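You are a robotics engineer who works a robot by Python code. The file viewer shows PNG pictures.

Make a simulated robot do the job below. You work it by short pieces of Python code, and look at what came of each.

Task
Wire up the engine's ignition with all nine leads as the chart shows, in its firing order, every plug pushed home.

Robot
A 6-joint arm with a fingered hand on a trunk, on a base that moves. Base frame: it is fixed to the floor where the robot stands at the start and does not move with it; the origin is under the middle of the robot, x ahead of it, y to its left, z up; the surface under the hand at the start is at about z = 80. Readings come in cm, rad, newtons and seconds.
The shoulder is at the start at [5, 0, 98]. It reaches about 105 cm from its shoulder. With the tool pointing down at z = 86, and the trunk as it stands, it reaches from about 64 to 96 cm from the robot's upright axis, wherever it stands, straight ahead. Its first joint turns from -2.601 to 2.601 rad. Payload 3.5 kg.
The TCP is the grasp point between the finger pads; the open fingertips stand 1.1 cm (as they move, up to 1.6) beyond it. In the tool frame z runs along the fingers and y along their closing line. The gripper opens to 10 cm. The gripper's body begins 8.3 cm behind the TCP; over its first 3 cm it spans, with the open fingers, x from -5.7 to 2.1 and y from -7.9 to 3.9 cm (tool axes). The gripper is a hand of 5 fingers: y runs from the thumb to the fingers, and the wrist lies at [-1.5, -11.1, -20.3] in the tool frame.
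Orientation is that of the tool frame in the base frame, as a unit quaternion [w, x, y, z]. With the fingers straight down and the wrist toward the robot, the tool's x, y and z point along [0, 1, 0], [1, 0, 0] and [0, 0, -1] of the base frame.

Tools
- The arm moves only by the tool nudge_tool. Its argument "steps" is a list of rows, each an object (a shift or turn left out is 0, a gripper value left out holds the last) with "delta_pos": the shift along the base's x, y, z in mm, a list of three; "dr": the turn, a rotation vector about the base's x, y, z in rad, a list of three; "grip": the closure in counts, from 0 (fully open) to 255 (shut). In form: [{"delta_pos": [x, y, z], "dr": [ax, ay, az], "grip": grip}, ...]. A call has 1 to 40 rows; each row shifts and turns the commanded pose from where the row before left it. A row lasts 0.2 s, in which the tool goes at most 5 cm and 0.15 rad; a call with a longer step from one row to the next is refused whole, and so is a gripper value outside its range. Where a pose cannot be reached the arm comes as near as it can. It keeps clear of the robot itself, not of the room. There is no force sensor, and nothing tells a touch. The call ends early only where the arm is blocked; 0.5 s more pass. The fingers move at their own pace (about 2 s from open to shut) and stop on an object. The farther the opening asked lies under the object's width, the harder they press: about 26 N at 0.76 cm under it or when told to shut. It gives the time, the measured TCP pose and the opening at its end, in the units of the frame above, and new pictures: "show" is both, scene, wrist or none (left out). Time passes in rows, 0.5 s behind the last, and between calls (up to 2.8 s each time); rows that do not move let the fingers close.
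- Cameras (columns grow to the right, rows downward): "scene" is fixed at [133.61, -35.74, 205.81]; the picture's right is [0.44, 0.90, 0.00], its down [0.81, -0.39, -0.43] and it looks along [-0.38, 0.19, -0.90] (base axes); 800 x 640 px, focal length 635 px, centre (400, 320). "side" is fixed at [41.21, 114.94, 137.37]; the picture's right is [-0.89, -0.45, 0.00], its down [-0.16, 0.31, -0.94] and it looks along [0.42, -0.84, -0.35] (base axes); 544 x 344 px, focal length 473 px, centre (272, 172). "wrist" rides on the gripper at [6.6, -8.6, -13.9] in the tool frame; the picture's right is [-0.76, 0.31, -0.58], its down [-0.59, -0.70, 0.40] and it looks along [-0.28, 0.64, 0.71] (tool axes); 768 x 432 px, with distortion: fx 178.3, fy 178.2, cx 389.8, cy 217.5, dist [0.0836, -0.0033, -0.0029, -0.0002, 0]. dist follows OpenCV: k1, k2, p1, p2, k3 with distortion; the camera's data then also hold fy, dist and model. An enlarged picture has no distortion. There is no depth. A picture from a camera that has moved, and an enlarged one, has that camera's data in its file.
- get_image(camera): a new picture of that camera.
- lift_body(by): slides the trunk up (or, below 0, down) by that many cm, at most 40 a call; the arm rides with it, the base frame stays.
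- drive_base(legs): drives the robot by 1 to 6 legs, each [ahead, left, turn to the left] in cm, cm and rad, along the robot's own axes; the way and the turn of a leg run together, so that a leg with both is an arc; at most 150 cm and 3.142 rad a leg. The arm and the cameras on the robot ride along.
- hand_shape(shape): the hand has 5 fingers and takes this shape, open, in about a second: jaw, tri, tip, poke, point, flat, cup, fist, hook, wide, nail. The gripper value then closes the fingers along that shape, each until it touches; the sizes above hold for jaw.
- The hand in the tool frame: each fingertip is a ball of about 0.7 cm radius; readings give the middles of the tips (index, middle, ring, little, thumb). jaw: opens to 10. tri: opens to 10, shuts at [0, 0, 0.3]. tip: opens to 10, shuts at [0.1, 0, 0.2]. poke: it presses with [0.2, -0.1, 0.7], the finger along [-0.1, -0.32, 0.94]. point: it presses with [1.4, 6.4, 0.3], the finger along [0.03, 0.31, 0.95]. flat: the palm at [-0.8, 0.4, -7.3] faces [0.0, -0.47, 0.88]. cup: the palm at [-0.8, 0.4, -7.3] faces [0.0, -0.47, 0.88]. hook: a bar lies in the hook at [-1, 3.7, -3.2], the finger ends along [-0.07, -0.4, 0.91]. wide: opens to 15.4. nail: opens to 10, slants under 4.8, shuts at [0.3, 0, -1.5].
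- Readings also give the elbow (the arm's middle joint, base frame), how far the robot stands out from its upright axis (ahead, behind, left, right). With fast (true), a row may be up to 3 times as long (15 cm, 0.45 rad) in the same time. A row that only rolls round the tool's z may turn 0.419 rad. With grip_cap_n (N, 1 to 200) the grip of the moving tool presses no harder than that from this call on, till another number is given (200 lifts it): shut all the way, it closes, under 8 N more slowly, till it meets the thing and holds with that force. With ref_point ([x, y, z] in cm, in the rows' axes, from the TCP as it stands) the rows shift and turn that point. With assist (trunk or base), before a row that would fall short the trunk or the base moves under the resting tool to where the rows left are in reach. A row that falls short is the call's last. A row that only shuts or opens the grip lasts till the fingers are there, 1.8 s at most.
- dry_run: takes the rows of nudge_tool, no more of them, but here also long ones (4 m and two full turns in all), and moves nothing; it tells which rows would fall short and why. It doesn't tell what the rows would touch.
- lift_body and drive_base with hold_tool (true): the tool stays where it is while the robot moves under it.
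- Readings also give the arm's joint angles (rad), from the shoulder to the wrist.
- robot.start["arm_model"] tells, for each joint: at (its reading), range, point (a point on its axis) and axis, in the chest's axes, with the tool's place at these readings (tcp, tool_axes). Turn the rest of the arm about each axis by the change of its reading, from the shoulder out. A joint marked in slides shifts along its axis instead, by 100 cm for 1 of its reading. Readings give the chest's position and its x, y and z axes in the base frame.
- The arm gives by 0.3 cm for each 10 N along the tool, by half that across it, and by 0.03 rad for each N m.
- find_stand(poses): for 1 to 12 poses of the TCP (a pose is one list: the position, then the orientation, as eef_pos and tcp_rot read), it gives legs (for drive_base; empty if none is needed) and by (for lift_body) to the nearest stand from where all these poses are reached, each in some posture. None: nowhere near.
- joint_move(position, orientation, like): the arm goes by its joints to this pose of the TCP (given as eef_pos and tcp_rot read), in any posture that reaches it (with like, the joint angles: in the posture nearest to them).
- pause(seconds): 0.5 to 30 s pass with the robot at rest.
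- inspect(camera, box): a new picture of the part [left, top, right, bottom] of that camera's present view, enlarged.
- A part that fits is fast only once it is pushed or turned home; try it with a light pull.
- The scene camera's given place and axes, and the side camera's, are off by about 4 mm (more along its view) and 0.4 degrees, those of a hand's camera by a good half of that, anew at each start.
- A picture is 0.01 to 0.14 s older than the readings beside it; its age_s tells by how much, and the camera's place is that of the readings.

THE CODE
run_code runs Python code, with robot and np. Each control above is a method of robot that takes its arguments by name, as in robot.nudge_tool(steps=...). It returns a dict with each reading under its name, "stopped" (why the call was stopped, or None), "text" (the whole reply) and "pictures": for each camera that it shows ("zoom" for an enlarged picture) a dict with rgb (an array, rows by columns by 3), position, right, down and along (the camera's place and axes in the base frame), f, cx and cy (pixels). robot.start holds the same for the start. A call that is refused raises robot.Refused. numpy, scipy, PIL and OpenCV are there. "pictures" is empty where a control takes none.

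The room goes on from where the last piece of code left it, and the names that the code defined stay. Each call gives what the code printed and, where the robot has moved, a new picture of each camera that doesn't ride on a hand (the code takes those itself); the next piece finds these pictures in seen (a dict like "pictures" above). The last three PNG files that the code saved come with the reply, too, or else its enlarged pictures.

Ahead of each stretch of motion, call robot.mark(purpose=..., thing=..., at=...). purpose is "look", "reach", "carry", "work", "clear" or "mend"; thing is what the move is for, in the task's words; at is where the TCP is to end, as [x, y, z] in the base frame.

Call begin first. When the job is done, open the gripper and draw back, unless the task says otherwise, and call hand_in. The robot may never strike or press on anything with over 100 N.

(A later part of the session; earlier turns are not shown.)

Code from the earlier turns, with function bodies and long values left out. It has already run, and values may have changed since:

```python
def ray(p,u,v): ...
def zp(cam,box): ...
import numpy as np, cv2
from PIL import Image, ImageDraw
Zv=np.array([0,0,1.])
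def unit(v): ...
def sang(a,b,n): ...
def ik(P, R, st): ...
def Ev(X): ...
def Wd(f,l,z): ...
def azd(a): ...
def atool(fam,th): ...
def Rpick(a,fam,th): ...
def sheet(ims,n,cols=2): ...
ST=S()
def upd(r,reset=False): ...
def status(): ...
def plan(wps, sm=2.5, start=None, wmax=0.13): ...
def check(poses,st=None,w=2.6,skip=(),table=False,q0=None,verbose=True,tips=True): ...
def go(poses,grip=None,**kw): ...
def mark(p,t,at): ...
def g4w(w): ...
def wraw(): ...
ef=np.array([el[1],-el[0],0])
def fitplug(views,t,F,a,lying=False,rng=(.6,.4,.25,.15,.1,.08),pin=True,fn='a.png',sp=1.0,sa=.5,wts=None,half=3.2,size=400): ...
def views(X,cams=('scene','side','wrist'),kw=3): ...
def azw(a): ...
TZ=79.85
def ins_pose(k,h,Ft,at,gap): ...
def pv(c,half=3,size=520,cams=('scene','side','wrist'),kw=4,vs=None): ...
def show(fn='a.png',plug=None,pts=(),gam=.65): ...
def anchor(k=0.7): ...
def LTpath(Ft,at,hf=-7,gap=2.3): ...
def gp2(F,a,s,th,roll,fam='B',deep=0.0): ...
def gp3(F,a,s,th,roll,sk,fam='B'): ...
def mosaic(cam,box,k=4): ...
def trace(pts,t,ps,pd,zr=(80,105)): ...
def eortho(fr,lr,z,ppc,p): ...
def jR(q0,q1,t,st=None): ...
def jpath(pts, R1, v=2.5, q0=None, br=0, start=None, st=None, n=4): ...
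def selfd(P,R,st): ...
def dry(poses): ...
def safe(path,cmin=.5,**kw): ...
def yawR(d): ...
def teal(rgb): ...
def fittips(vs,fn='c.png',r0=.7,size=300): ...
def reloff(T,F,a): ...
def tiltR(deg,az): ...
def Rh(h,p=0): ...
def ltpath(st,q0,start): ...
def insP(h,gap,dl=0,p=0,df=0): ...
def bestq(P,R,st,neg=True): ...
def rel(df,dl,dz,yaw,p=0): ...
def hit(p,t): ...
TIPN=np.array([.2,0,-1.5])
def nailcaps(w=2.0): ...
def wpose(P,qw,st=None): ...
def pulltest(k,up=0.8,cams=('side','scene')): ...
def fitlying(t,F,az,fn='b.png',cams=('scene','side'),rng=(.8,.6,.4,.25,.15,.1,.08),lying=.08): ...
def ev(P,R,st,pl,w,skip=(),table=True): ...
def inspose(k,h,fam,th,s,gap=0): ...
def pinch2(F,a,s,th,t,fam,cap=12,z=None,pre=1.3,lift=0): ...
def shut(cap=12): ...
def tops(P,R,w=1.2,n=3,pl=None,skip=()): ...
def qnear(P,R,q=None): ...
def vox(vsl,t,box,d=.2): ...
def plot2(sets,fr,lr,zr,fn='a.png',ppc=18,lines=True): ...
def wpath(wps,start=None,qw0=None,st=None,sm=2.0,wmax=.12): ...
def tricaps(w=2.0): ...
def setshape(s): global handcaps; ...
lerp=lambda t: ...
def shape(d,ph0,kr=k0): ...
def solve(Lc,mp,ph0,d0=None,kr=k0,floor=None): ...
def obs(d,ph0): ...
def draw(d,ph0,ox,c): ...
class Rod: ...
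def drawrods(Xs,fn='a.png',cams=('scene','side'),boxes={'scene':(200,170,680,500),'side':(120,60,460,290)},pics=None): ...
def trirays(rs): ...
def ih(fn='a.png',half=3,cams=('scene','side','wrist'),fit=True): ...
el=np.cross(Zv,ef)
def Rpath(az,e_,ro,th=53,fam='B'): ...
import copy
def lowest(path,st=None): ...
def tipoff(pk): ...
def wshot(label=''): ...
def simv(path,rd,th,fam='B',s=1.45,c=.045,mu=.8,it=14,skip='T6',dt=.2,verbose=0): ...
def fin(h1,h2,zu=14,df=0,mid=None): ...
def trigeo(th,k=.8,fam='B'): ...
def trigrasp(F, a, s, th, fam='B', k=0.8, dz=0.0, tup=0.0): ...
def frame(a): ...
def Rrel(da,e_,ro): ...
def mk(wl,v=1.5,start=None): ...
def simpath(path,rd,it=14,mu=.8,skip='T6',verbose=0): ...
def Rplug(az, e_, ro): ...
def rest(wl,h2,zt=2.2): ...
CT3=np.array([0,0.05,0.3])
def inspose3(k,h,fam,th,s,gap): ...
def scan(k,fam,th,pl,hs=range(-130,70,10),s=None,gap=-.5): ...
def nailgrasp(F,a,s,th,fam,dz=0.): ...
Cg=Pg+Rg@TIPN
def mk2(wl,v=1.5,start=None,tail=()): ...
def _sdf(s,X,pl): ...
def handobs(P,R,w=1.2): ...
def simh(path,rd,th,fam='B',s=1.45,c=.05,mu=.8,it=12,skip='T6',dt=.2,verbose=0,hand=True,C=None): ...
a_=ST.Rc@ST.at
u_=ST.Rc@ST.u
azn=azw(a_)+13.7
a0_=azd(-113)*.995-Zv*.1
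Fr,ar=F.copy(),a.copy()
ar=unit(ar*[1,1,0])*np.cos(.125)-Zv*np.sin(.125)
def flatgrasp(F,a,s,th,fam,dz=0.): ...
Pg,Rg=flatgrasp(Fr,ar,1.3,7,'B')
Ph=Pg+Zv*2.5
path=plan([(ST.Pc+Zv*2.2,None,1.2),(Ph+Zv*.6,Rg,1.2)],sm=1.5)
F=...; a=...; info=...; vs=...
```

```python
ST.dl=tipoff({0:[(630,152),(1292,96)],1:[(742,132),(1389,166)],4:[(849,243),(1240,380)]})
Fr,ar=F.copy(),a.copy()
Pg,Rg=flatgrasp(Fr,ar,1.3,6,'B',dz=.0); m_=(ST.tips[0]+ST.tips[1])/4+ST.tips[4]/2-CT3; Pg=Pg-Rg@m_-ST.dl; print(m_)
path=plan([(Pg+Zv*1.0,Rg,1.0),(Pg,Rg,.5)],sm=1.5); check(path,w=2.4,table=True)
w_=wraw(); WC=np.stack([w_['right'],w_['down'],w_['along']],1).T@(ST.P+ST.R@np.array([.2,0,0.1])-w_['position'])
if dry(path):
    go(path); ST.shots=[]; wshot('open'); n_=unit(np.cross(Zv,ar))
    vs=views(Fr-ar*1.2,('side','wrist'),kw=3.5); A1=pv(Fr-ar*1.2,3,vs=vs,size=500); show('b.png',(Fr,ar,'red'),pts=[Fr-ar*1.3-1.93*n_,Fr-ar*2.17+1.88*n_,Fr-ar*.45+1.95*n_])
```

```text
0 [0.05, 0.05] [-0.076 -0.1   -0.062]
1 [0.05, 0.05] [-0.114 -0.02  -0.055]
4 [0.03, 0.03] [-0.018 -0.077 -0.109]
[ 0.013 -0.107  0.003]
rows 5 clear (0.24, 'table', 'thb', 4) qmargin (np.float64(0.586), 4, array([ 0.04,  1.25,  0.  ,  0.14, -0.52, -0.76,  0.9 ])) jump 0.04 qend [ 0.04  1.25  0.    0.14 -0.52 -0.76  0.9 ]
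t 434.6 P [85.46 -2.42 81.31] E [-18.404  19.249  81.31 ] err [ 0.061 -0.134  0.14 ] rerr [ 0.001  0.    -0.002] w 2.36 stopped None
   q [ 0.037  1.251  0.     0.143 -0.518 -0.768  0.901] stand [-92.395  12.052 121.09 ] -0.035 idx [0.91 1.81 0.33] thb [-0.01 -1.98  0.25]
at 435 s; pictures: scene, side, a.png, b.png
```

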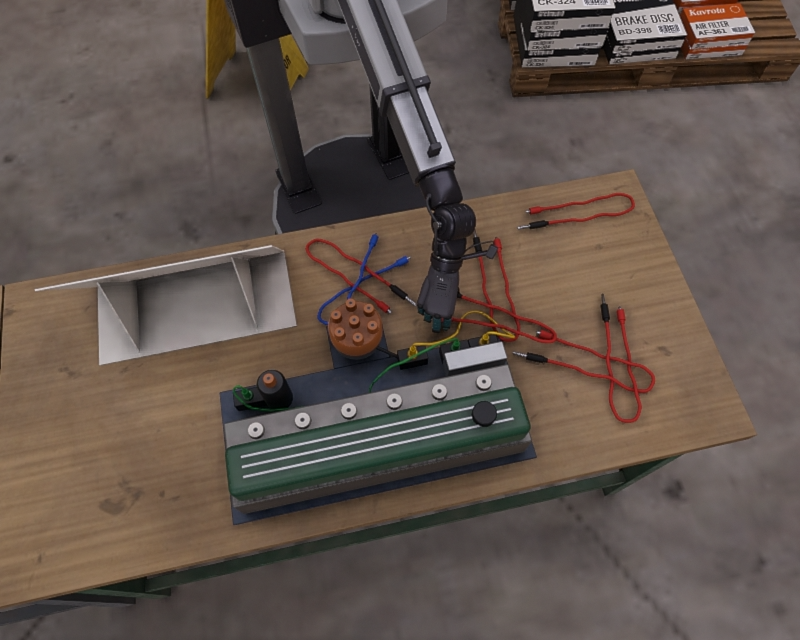

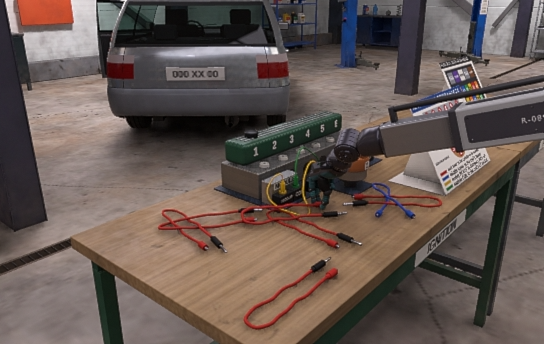

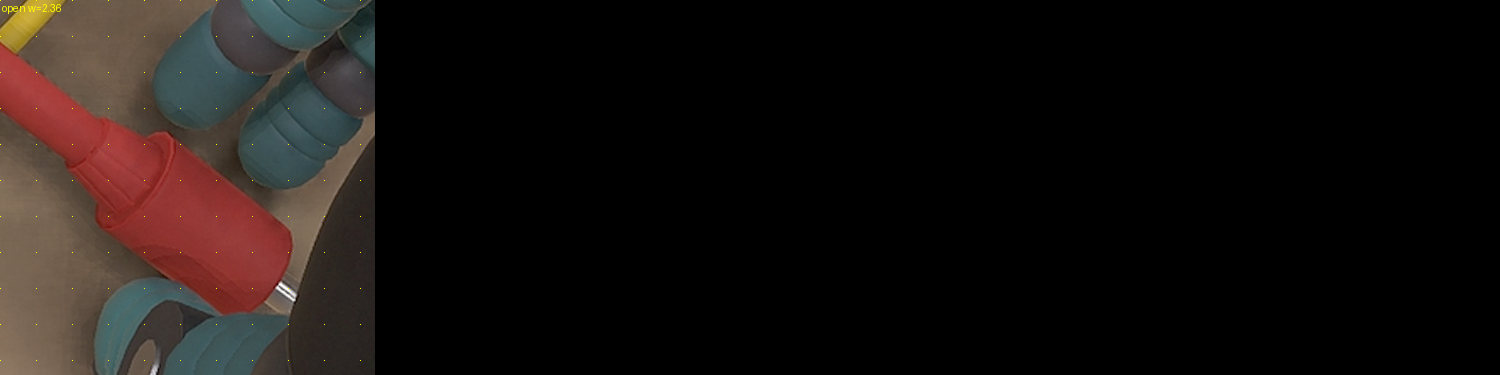

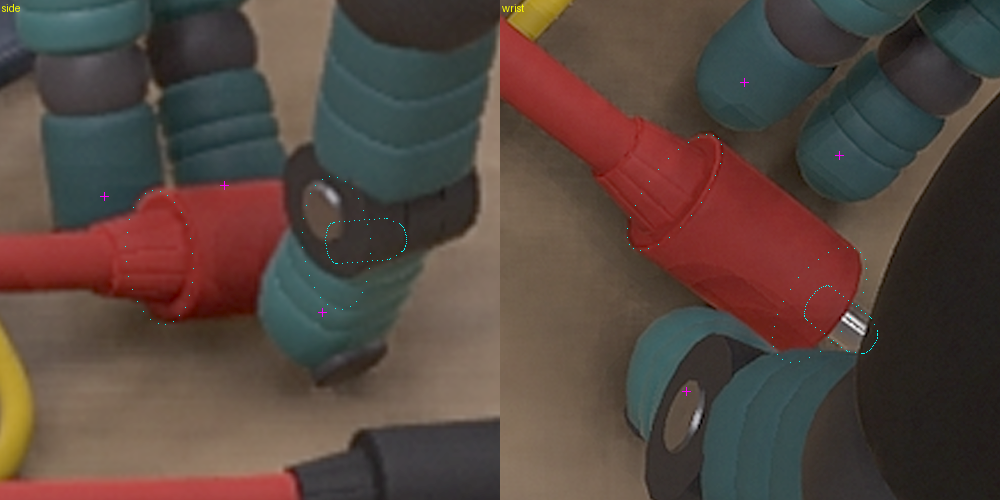

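```python
go([(ST.Pc-Zv*.08,ST.Rc)])
r=robot.nudge_tool(steps=[{'grip':255},{},{}],grip_cap_n=200); upd(r); status(); print(ST.tips[[0,1,4]]); wshot('shut')
ST.t='red'; Pg,Rg=ST.Pc.copy(),ST.Rc.copy(); az0=azw(ar)+13.7
ST.at=Rg.T@ar; ST.Ft=Rg.T@(Fr-Pg); ST.inn=Rg.T@unit(np.cross(ar,Zv)); ST.u=unit(np.array([0,1.,0])-ST.at*ST.at[1])
F,a=ih('b.png')
CC=CT3
def mk2(wl,v=1.5,start=None,tail=()):
    o=[]
    for df,dl_,dz_,da,e_,ro in wl: R=Rplug(az0+da,e_,ro); o.append((Cg+df*ef+dl_*el+dz_*Zv-R@CC,R,v))
    return plan(o+list(tail),start=start,sm=1.5)
Cg=Pg+Rg@CC
for h_ in(-10,0,10,20,30):
    P,R=ins_pose('T4',h_,ST.Ft,ST.at,2); print(h_,[np.round(q[3:],2).tolist() for q in ik(P,R,ST.st)],selfd(P,R,ST.st))
```

```text
t 435.0 P [85.25 -2.35 81.17] E [-18.625  19.268  81.17 ] err [-0.149 -0.064  0.08 ] rerr [ 0.001  0.    -0.002] w 2.35 stopped None
   q [ 0.038  1.251  0.     0.143 -0.517 -0.768  0.899] stand [-92.387  12.064 121.09 ] -0.035 idx [0.91 1.81 0.33] thb [ 0.01 -1.87  0.28]
t 436.5 P [85.29 -2.3  81.14] E [-18.597  19.326  81.14 ] err [-0.109 -0.014  0.05 ] rerr [ 0.001  0.    -0.002] w 0.67 stopped None
   q [ 0.037  1.251  0.     0.143 -0.518 -0.768  0.901] stand [-92.39   12.074 121.08 ] -0.035 idx [0.74 0.99 0.3 ] thb [-0.1  -1.44  0.34]
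[[ 0.74  0.99  0.3 ]
 [-0.94  0.99  0.41]
 [-0.1  -1.44  0.34]]
fit [('side', 10, 0.017), ('wrist', 21, 0.008)] Ft [-1.337  0.01   0.619] was [-1.375 -0.07   0.433] theta 11.6 ay 3.4
-10 [[0.08, -1.89, -0.84, -2.66], [0.08, 1.25, 0.84, 0.48]] 4.791874223834188
0 [[0.06, -2.12, -0.64, -2.5], [0.06, 1.02, 0.64, 0.64]] 4.805990575407086
10 [[0.05, -2.5, -0.48, -2.2], [0.05, 0.64, 0.48, 0.95]] 4.756716652983568
20 [[0.05, -3.09, -0.4, -1.68], [0.05, 0.05, 0.4, 1.46]] 4.6437544886187565
30 [[0.06, 2.57, -0.45, -1.13], [0.06, -0.57, 0.45, 2.01]] 4.474381138877974
at 437 s; pictures: scene, side, a.png, b.png
```

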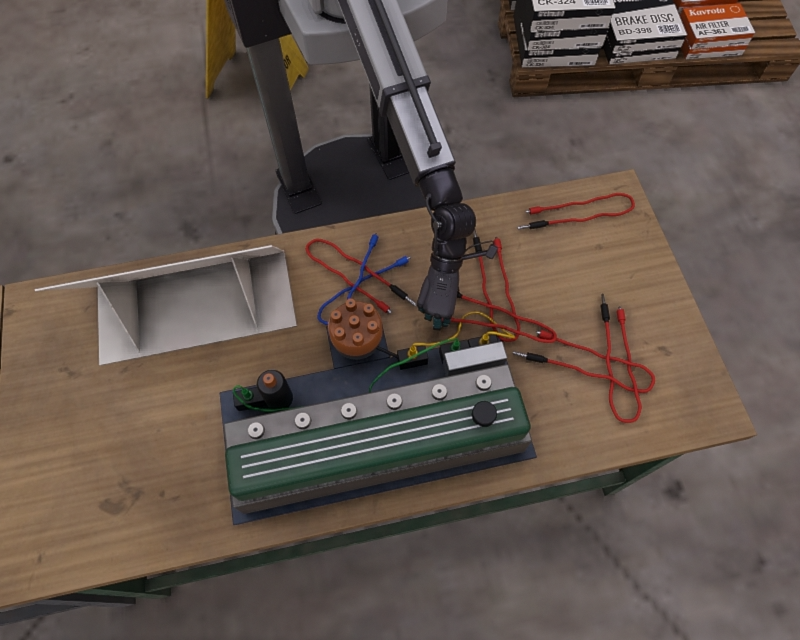

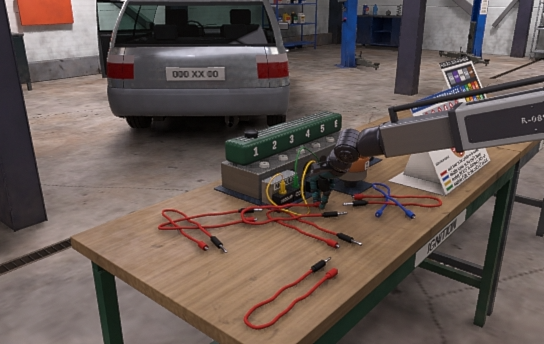

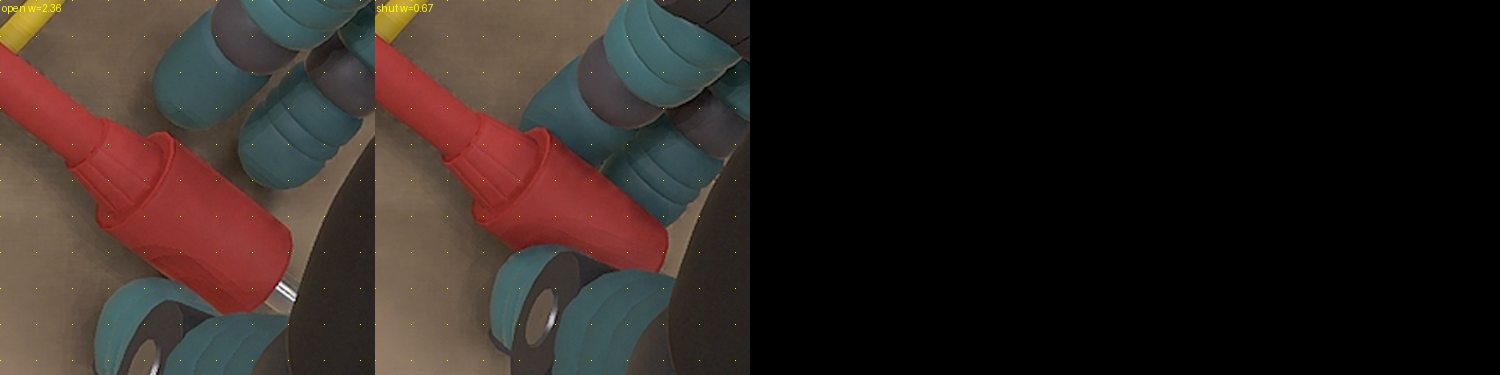

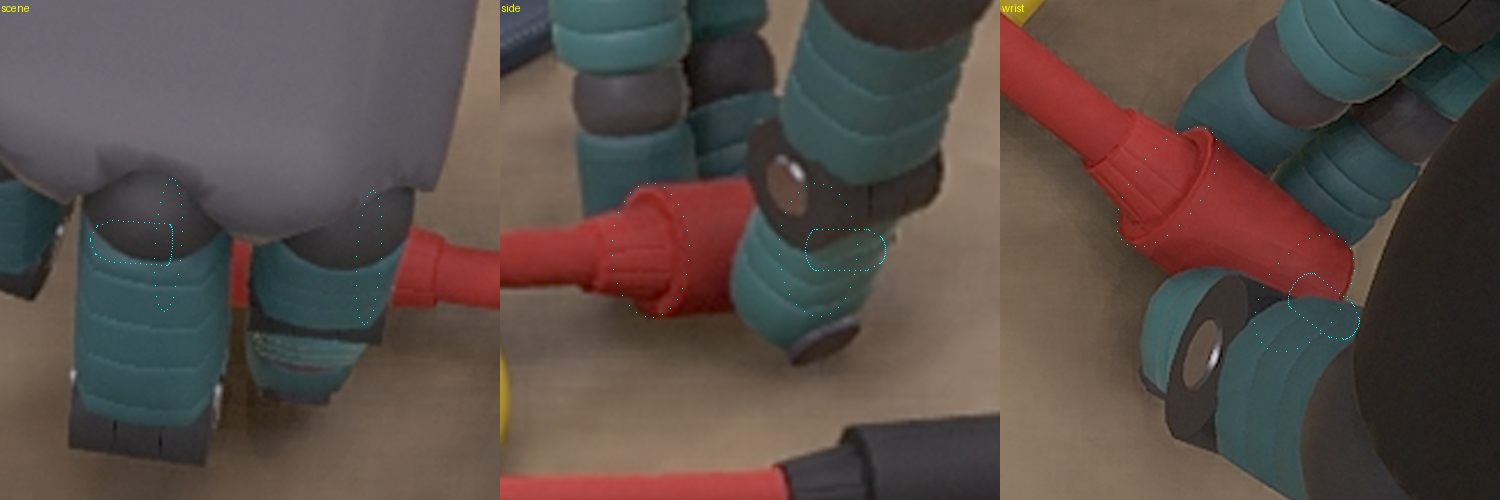

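```python
def qfor(P,R,sg): return [q for q in ik(P,R,ST.st) if q[5]*sg>0][0][4:]
def W_(df,dl_,dz_,az,e_,ro,sg,v=1.5):
    R=Rplug(az,e_,ro); P=Cg+df*ef+dl_*el+dz_*Zv-R@CC; q=qfor(P,R,sg); print(np.round(q,2),end=' '); return (P,q,v)
rd0=Rod('red',gapw=4.5,leg=19.5); rd0.settle(Fr,ar,unit(np.cross(ar,Zv)),ST.plugged,it=60,mu=0,end=(Wd(-27.5,19.6,80.65),azd(-127)))
P4,R4=ins_pose('T4',15,ST.Ft,ST.at,2.2)
wps=[W_(-1,0,2.5,-103,-2,16,-1),W_(-3.5,0,7,-92,-14,52,1),W_(-4.5,0,10.5,-95,-36,66,1),W_(-5,0,13.5,-95,-65,80,1),W_(-5,-1,15.5,-90,-89,88,1),(Wd(-23,3,96.2),qfor(P4,R4,1),2.2),(P4,qfor(P4,R4,1),1.5)]
full=wpath(wps,wmax=.11); print(); print(lowest(full),safe(full,.2,w=1.2,table=True,tips=False))
rd=copy.deepcopy(rd0); Xs,My=simpath(full,rd,skip='T4',verbose=3); print(My.round())
```

```text
[-0.91 -0.5   1.07] [ 0.48  0.62 -0.21] [0.68 0.91 0.05] [1.06 1.1  0.29] [1.33 1.01 0.46] 
rows 40 clear (1.65, 'table', 'thb', 0) qmargin (np.float64(0.013), 32, array([0.3 , 1.04, 0.  , 0.  , 0.5 , 0.5 , 1.08])) jump 0.16 qend [0.44 1.09 0.   0.05 0.37 0.42 1.18]
   self 4.44
(np.float64(5.1), 'boom') True
0 [-18.6  19.4  81.3] el -6 Mu -119 Max -3 M 131 free plug F [-27.2, 19.4, 80.6] az -122 el 2 top [-17.0, 23.2, 81.3]
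3 [-19.4  19.4  83.2] el -3 Mu -142 Max -16 M 144 free plug F [-27.0, 19.4, 80.6] az -118 el 2 top [-18.9, 21.3, 83.0]
6 [-20.3  19.4  84.8] el -13 Mu -280 Max 25 M 287 free plug F [-26.9, 19.2, 80.6] az -115 el 2 top [-19.9, 23.5, 85.2]
9 [-21.3  19.4  86.3] el -18 Mu -292 Max 29 M 322 free plug F [-26.9, 17.1, 80.6] az -102 el 2 top [-21.3, 23.4, 86.9]
12 [-22.1  19.4  87.9] el -16 Mu -234 Max 20 M 332 free plug F [-27.1, 16.7, 80.6] az -102 el 2 top [-21.9, 23.4, 88.4]
15 [-22.9  19.4  90.1] el -28 Mu -233 Max 24 M 443 free plug F [-27.2, 16.6, 80.6] az -105 el -2 top [-22.1, 25.4, 91.4]
18 [-23.4  19.4  92.2] el -44 Mu -179 Max 18 M 536 free plug F [-27.2, 16.5, 80.7] az -104 el -12 top [-22.6, 24.9, 94.8]
21 [-23.7  19.4  93.9] el -61 Mu -98 Max 9 M 582 free plug F [-26.9, 17.5, 81.4] az -103 el -24 top [-22.9, 26.1, 98.2]
24 [-23.7  18.8  95.4] el -78 Mu -53 Max 8 M 545 free plug F [-24.5, 21.0, 82.3] az -97 el -47 top [-22.4, 36.7, 103.4]
27 [-23.6  15.8  96.3] el -87 Mu 89 Max -15 M 529 free plug F [-24.8, 21.0, 82.8] az -74 el -63 top [-28.1, 31.3, 107.1]
30 [-23.3   9.4  96.3] el -87 Mu 157 Max -18 M 518 free plug F [-25.2, 15.6, 82.9] az -50 el -66 top [-32.0, 22.7, 107.6]
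33 [-22.8   3.1  96.2] el -89 Mu -21 Max 9 M 524 free plug F [-24.3, 8.9, 82.9] az -74 el -66 top [-26.8, 18.3, 107.7]
36 [-20.7  -0.9  96.1] el -89 Mu -56 Max 7 M 488 free plug F [-23.8, 8.3, 83.1] az -104 el -77 top [-22.6, 14.0, 109.1]
39 [-19.1  -3.4  96.1] el -90 Mu -24 Max 3 M 479 free plug F [-23.4, 7.4, 83.1] az -130 el -81 top [-21.9, 12.3, 109.5]
[-119. -124. -132. -142. -176. -228. -280. -289. -325. -292. -286. -257. -234. -247. -245. -233. -211. -195. -179. -155. -127.  -98.  -79.  -64.  -53.  -42.
   12.   89.  136.  159.  157.  117.   63.  -21.  -72.  -70.  -56.  -42.  -30.  -24.]
at 437 s; pictures: scene, side
```

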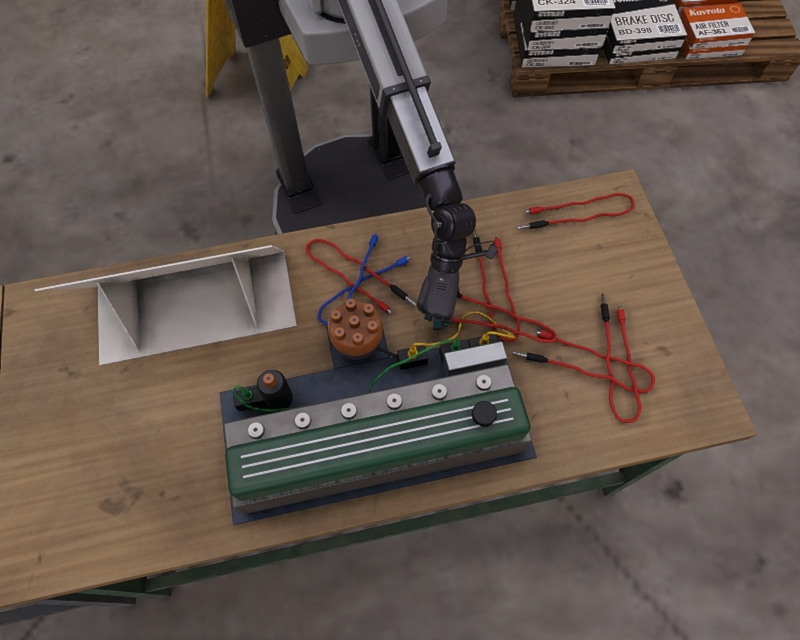

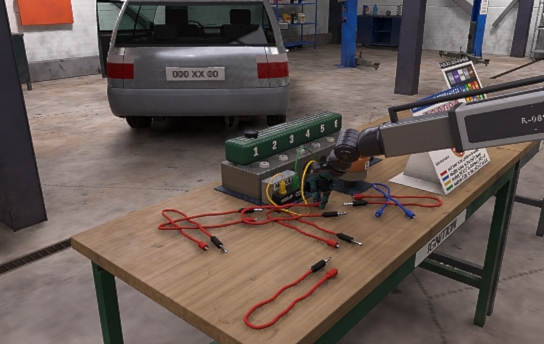

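```python
def J_(df,dl_,dz_,q,v=1.5): return (Cg+df*ef+dl_*el+dz_*Zv+np.array([0,0,.2]),np.array(q),v)
wps=[J_(-.7,0,2,(-.45,-.5,.68)),J_(-2,0,3.5,(-.2,0,.35)),J_(-3,0,5.5,(.3,.6,-.02)),W_(-4,0,9.5,-97,-36,68,1),W_(-4,0,13.5,-97,-65,82,1),W_(-3.5,-1,16.5,-90,-89,90,1),(Wd(-21.3,3,97),qfor(P4,R4,1),2.2),(P4,qfor(P4,R4,1),1.5)]
full=wpath(wps,wmax=.11); print(); ok=safe(full,.2,w=1.2,table=True,tips=False); print(lowest(full),ok)
rd=copy.deepcopy(rd0); Xs,My=simpath(full,rd,skip='T4'); print(My.round(),rd.info())
els=[np.degrees(np.arcsin(np.clip((R@ST.at)[2],-1,1))) for P,R in full]; n1=int(np.argmax(np.array(els)<-30)); n2=int(np.argmax(np.array(els)<-86)); print(n1,n2)
if ok and lowest(full)[0]>2.2:
    mark('carry','red plug to tower 4',P4)
    go(full[:n1]); wshot('row %d'%n1); print(ST.tips[[0,1,4]])
```

```text
[0.74 0.99 0.02] [1.12 1.16 0.25] [1.37 1.03 0.41] 
rows 38 clear (1.68, 'table', 'thb', 0) qmargin (np.float64(0.079), 31, array([0.32, 1.07, 0.  , 0.02, 0.44, 0.46, 1.12])) jump 0.14 qend [0.44 1.09 0.   0.05 0.37 0.42 1.18]
   self 4.45
(np.float64(3.4), 'boom') True
[-125. -147. -175. -206. -235. -267. -293. -305. -267. -269. -253. -233. -248. -235. -217. -191. -171. -156. -128. -100.  -74.  -51.  -49.  -46.  -24.   44.
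  144.  190.  200.  189.  154.   84.    0.  -19.  -19.  -16.  -12.  -11.] ('free plug F', [-22.6, 8.3, 83.1], 'az', -119, 'el', -86, 'top', [-22.5, 12.1, 109.8], 'M', [-460.0, -112.0, -1.0])
14 24
t 440.7 P [81.97 -1.43 88.55] E [-22.029  19.395  88.55 ] err [0.109 0.013 0.019] rerr [-0.004  0.001  0.001] w 0.41 stopped None
   q [ 0.014  0.934  0.     0.056  0.534  0.798 -0.005] stand [-92.407  12.059 121.08 ] -0.035 idx [1.11 1.02 0.29] thb [ 0.   -1.43  0.27]
[[ 1.11  1.02  0.29]
 [-0.84  1.17  0.4 ]
 [ 0.   -1.43  0.27]]
at 441 s; pictures: scene, side, a.png
```

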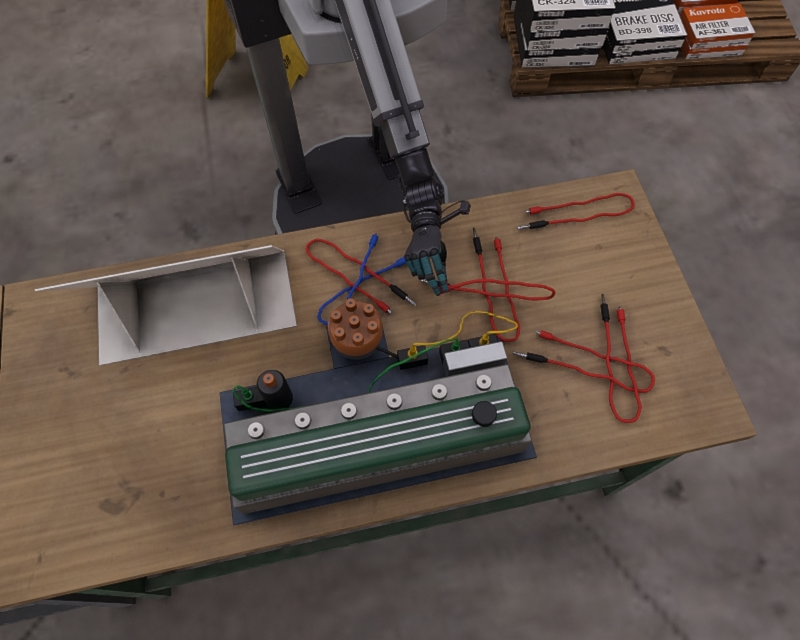

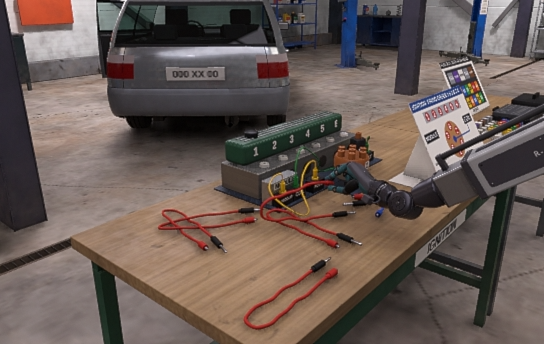

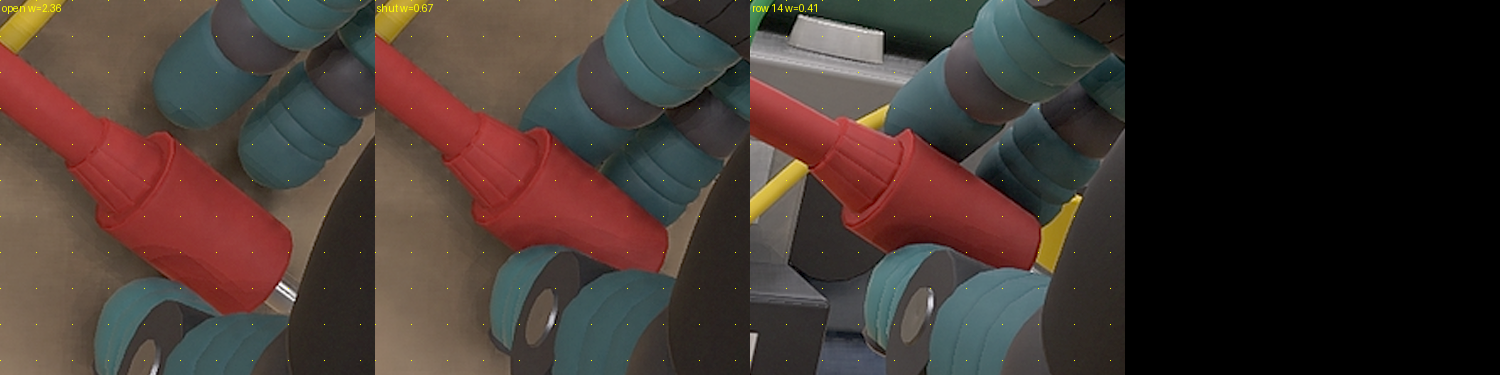

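```python
go(full[n1:n2+1]); wshot('row %d'%n2); print(ST.tips[[0,1,4]])
```

```text
t 447.2 P [81.4  -2.6  96.98] E [-22.309  18.124  96.98 ] err [-0.05  -0.11  -0.007] rerr [-0.006 -0.005  0.001] w 0.5 stopped None
   q [-0.143  1.1    0.     0.054  1.319  1.037  0.408] stand [-92.399  12.071 121.08 ] -0.035 idx [0.88 0.96 0.32] thb [ 0.48 -1.29  0.28]
[[ 0.88  0.96  0.32]
 [-0.92  0.65  0.19]
 [ 0.48 -1.29  0.28]]
at 448 s; pictures: scene, side, a.png
```

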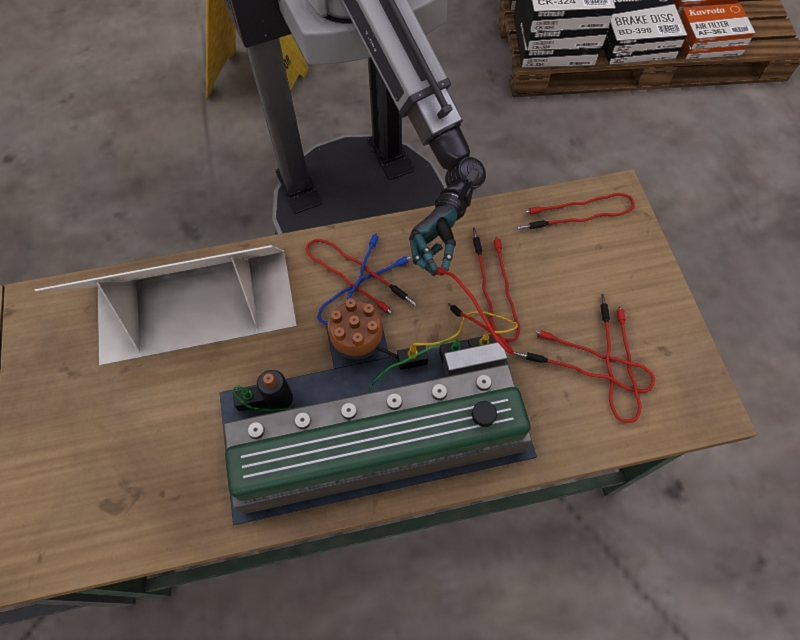

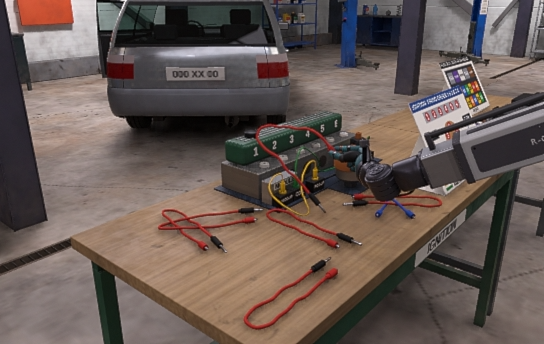

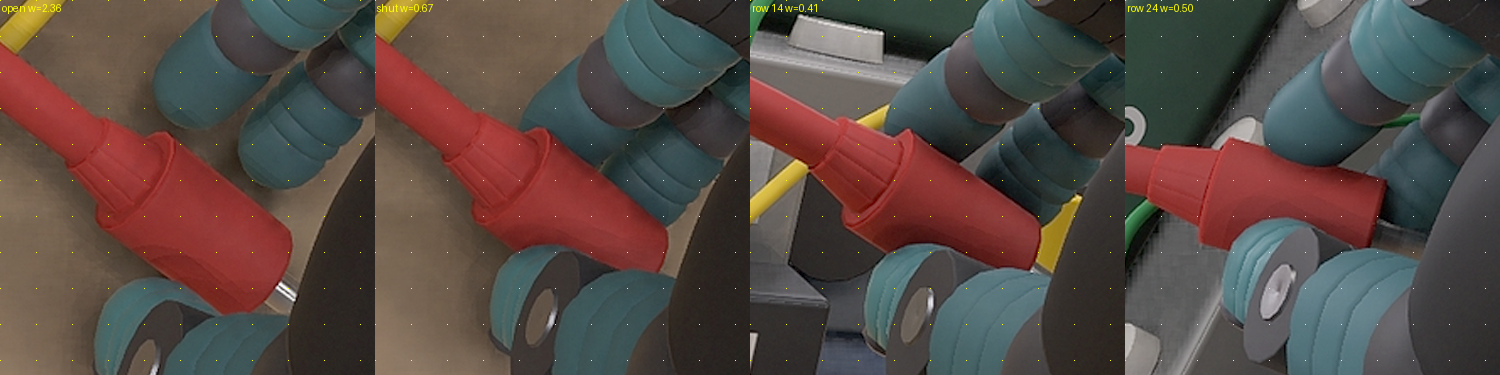

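```python
wshot('later'); r=robot.pause(seconds=.5); upd(r); status(); print(ST.tips[[0,1,4]])
vs=views(ST.P,kw=3.5); pv(ST.P,3.5,vs=vs,size=500); show('b.png')
```

```text
t 452.5 P [81.41 -2.58 97.  ] E [-22.304  18.146  97.   ] err [-0.04  -0.09   0.013] rerr [-0.001 -0.007  0.   ] w 0.0 stopped None
   q [-0.143  1.101  0.     0.054  1.323  1.035  0.412] stand [-92.399  12.071 121.08 ] -0.035 idx [ 0.65 -0.4  -0.18] thb [-0.16 -0.86  0.27]
[[ 0.65 -0.4  -0.18]
 [-0.89  1.03  0.72]
 [-0.16 -0.86  0.27]]
at 453 s; pictures: scene, side, a.png, b.png
```

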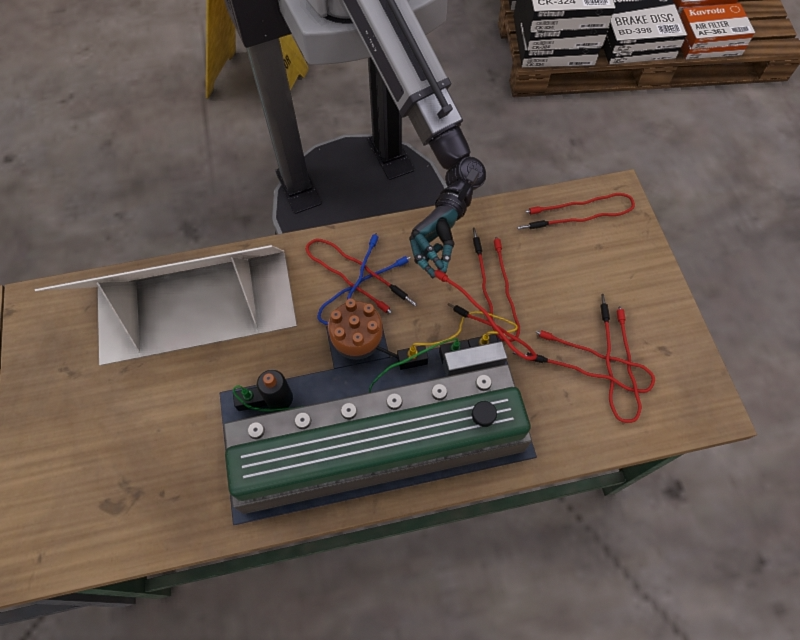

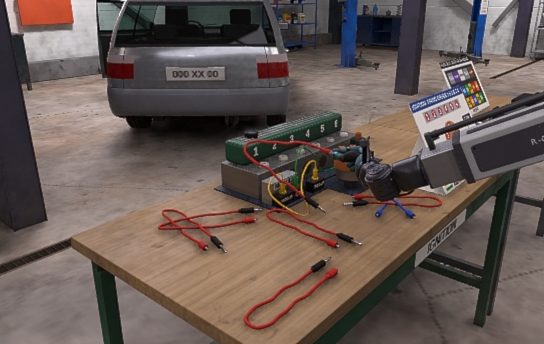

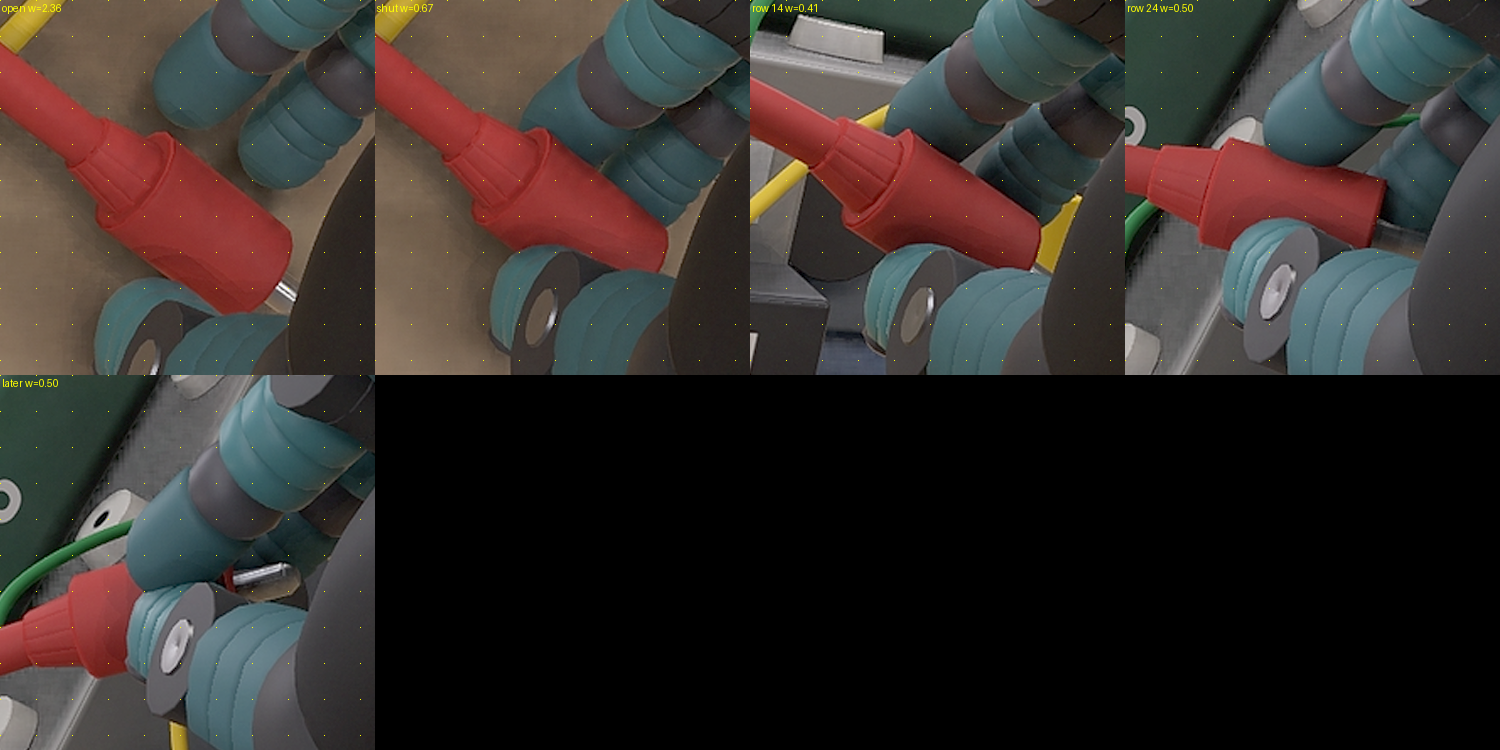

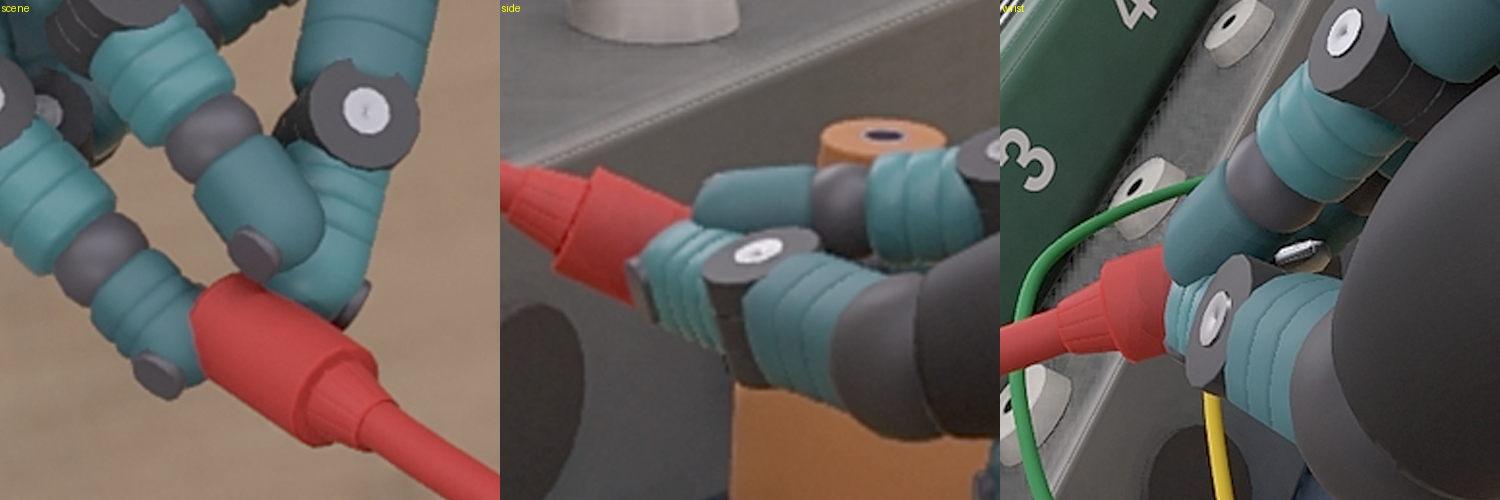

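```python
r=robot.pause(seconds=.5); upd(r); status(); print(ST.tips[[0,1,4]])
p1=zp('scene',[400,250,580,394]); p2=zp('side',[220,130,390,237]); sheet([Image.fromarray(p1['rgb']).resize((750,600)),Image.fromarray(p2['rgb']).resize((750,474))],'b.png',2)
```

```text
t 453.0 P [81.41 -2.58 96.99] E [-22.304  18.146  96.99 ] err [-0.04  -0.09   0.003] rerr [-0.001 -0.007  0.   ] w 0.0 stopped None
   q [-0.143  1.101  0.     0.054  1.323  1.035  0.412] stand [-92.399  12.071 121.08 ] -0.035 idx [ 0.58 -0.3  -0.25] thb [-0.02 -0.91  0.26]
[[ 0.58 -0.3  -0.25]
 [-0.89  1.03  0.72]
 [-0.02 -0.91  0.26]]
at 453 s; pictures: scene, side, b.png
```

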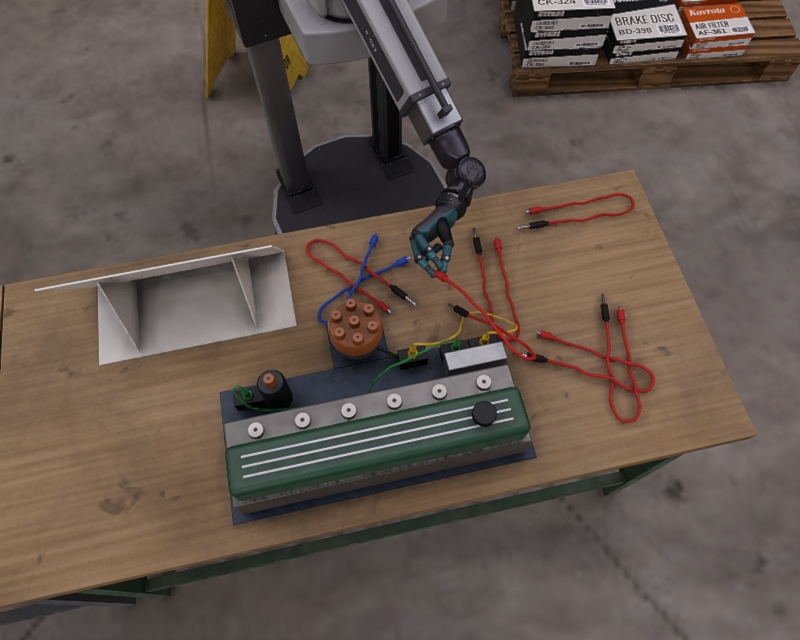

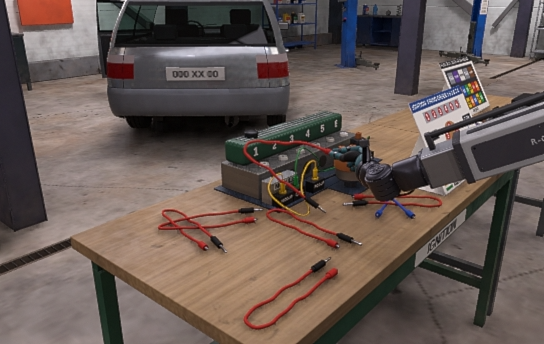

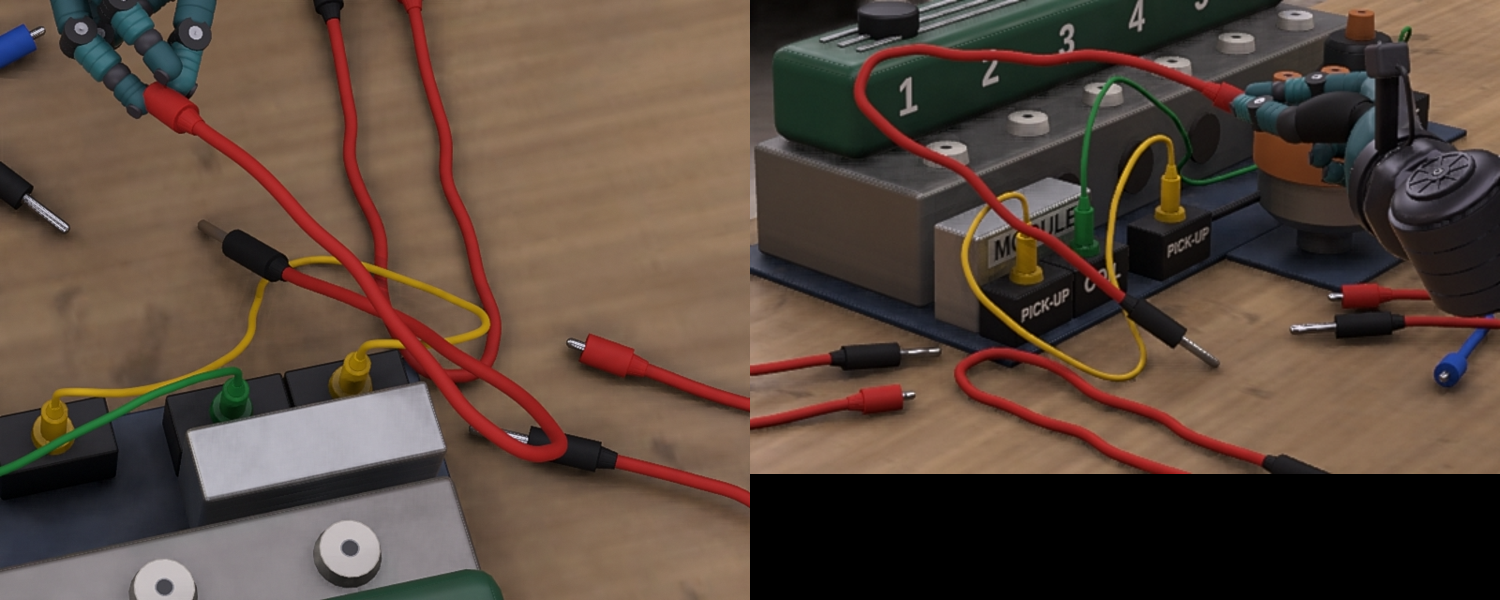

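```python
ps=mosaic('scene',(400,240,570,380)); pd=mosaic('side',(230,110,360,230))
Image.fromarray(ps['rgb']).save('a.png'); Image.fromarray(pd['rgb']).save('b.png'); print(ps['rgb'].shape,pd['rgb'].shape)
```

```text
(560, 680, 3) (480, 520, 3)
at 453 s; pictures: a.png, b.png
```

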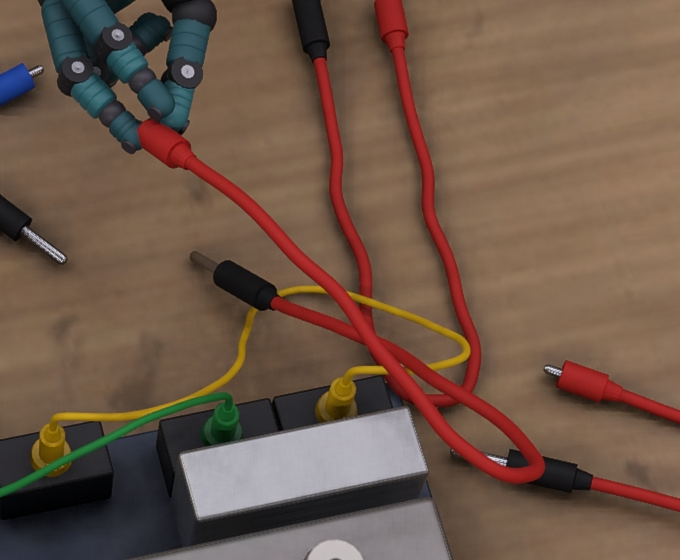

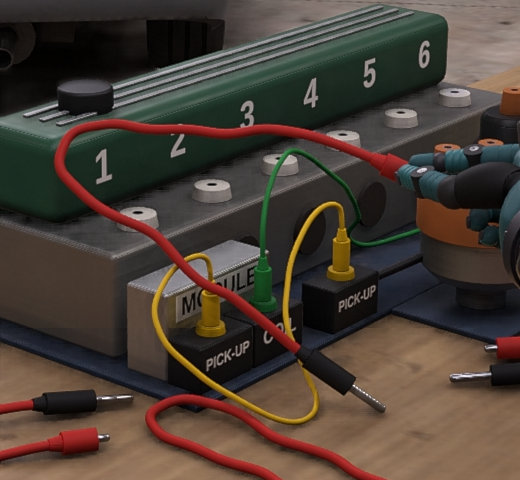

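```python
def t2(p,q): X,e=trirays([ray(ps,*p),ray(pd,*q)]); return X,e
pts={'redrear':((176,151),(386,166)),'relief':((189,161),(371,159)),'brelief':((274,301),(301,352)),'bfront':((220,271),(349,386)),'btip':((193,256),(384,409))}
XX={}
for k_,(p_,q_) in pts.items(): XX[k_],e=t2(p_,q_); print(k_,Ev(XX[k_])[0].round(1),e)
tr=trace([(230,192),(275,235),(320,282),(360,330),(400,380),(440,428),(480,465),(520,478),(538,462),(500,420),(450,388),(400,355),(320,318)],'red',ps,pd,zr=(80,112))
```

```text
redrear [-19.9  18.7  97. ] [0.05, 0.05]
relief [-19.   19.1  97.4] [0.1, 0.1]
brelief [-16.9  24.   83.9] [0.03, 0.03]
bfront [-20.1  22.2  81.7] [0.17, 0.17]
btip [-22.2  21.1  80.1] [0.03, 0.03]
(230, 192) [[-16.5, 20.3, 98.3]]
(275, 235) [[-13.6, 21.7, 98.9]]
(320, 282) [[-16.6, 26.2, 85.8], [-10.9, 23.2, 98.6]]
(360, 330) [[-15.7, 28.9, 80.4], [-12.5, 26.9, 88.1], [-8.2, 24.4, 98.5]]
(400, 380) [[-12.2, 30.0, 81.0], [-8.7, 27.7, 90.0], [-5.4, 25.5, 98.3]]
(440, 428) [[-5.1, 28.3, 92.0], [-2.7, 26.6, 98.4]]
(480, 465) [[-2.4, 29.4, 93.0], [-0.7, 27.9, 98.1]]
(520, 478) [[-0.7, 30.4, 95.0], [-0.0, 29.8, 97.1]]
(538, 462) [[-1.0, 31.3, 95.8], [-0.7, 30.9, 96.8]]
(500, 420) [[-4.2, 30.8, 93.6], [-2.3, 29.3, 98.8]]
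(450, 388) [[-11.2, 32.5, 81.0], [-6.8, 29.3, 92.3], [-4.4, 27.5, 98.8]]
(400, 355) [[-13.5, 30.3, 81.3], [-10.1, 28.1, 89.6], [-6.5, 25.8, 98.6]]
(320, 318) [[-14.3, 25.5, 86.4], [-9.3, 22.8, 98.2]]
at 453 s; pictures: none, as the robot has not moved
```

```python
obsE=np.array([(-19,19.1,97.4),(-16.5,20.3,98.3),(-13.6,21.7,98.9),(-10.9,23.2,98.6),(-8.2,24.4,98.5),(-5.4,25.5,98.3),(-2.7,26.6,98.4),(-.7,27.9,98.1),(0,29.8,97.1),(-1,31.3,95.8),(-4.2,30.8,93.6),(-6.8,29.3,92.3),(-10.1,28.1,89.6),(-14.3,25.5,86.4),(-16.9,24,83.9)])
obsW=np.array([Wd(*p_) for p_ in obsE]); print('length',np.linalg.norm(np.diff(obsW,axis=0),axis=1).sum())
a_=unit(XX['redrear']-XX['relief']); a_=unit(unit(obsW[0]-obsW[1])+a_); Fq=XX['relief']+3.35*a_; print(Ev(Fq),np.degrees(np.arcsin(a_[2])))
def cdist(X,O):
    S_=np.vstack([X[:-1]+(X[1:]-X[:-1])*t_ for t_ in np.linspace(0,1,8)]); return np.linalg.norm(O[:,None]-S_[None],axis=2).min(1)
for Lc_ in(13,15.5,19,24):
  for inn in(unit(-Zv+.6*azd(115)),unit(-Zv*.5+azd(115))):
    rd=Rod('red',Lc=Lc_,gapw=4.5,leg=20.5); rd.settle(Fq,a_,inn,(),it=100,mu=0,end=(XX['bfront'],unit(XX['btip']-XX['brelief']))); rd.settle(Fq,a_,inn,(),it=60,mu=1.0)
    print(Lc_,cdist(rd.X,obsW).mean().round(2),rd.info(),'U',Ev(rd.X[13])[0].round(1))
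```

```text
length 46.47582959432938
[[-21.819  17.745  96.233]] -20.334207926465695
13 2.71 ('free plug F', [-20.4, 21.9, 81.0], 'az', -156, 'el', -17, 'top', [-16.9, 20.0, 97.7], 'M', [-89.0, 195.0, -17.0]) U [ 2.  27.7 93.9]
13 3.15 ('free plug F', [-20.5, 22.0, 81.0], 'az', -155, 'el', -17, 'top', [-16.9, 20.0, 97.7], 'M', [-103.0, 206.0, -35.0]) U [ 2.2 26.8 93.4]
15.5 2.37 ('free plug F', [-19.7, 21.8, 81.3], 'az', -162, 'el', -24, 'top', [-14.8, 20.8, 97.9], 'M', [-125.0, 256.0, -44.0]) U [ 2.3 27.4 95.5]
15.5 2.43 ('free plug F', [-19.8, 22.0, 81.3], 'az', -158, 'el', -24, 'top', [-14.8, 20.8, 97.8], 'M', [-151.0, 268.0, -59.0]) U [ 2.2 27.3 95.2]
19 1.58 ('free plug F', [-19.9, 21.8, 81.7], 'az', -161, 'el', -32, 'top', [-0.0, 26.6, 98.5], 'M', [-192.0, 360.0, -44.0]) U [ 1.7 28.5 96.3]
19 0.99 ('free plug F', [-20.1, 22.0, 81.8], 'az', -156, 'el', -34, 'top', [-12.8, 21.8, 98.2], 'M', [-234.0, 363.0, -39.0]) U [ 1.1 29.5 96.5]
24 1.19 ('free plug F', [-19.4, 20.8, 82.2], 'az', -154, 'el', -37, 'top', [-0.6, 27.8, 99.7], 'M', [-316.0, 535.0, 1.0]) U [ 0.8 29.9 97.5]
24 1.08 ('free plug F', [-19.7, 21.6, 82.9], 'az', -151, 'el', -38, 'top', [-0.7, 28.0, 99.8], 'M', [-372.0, 502.0, -0.0]) U [ 0.1 30.9 98.3]
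at 453 s; pictures: none, as the robot has not moved
```

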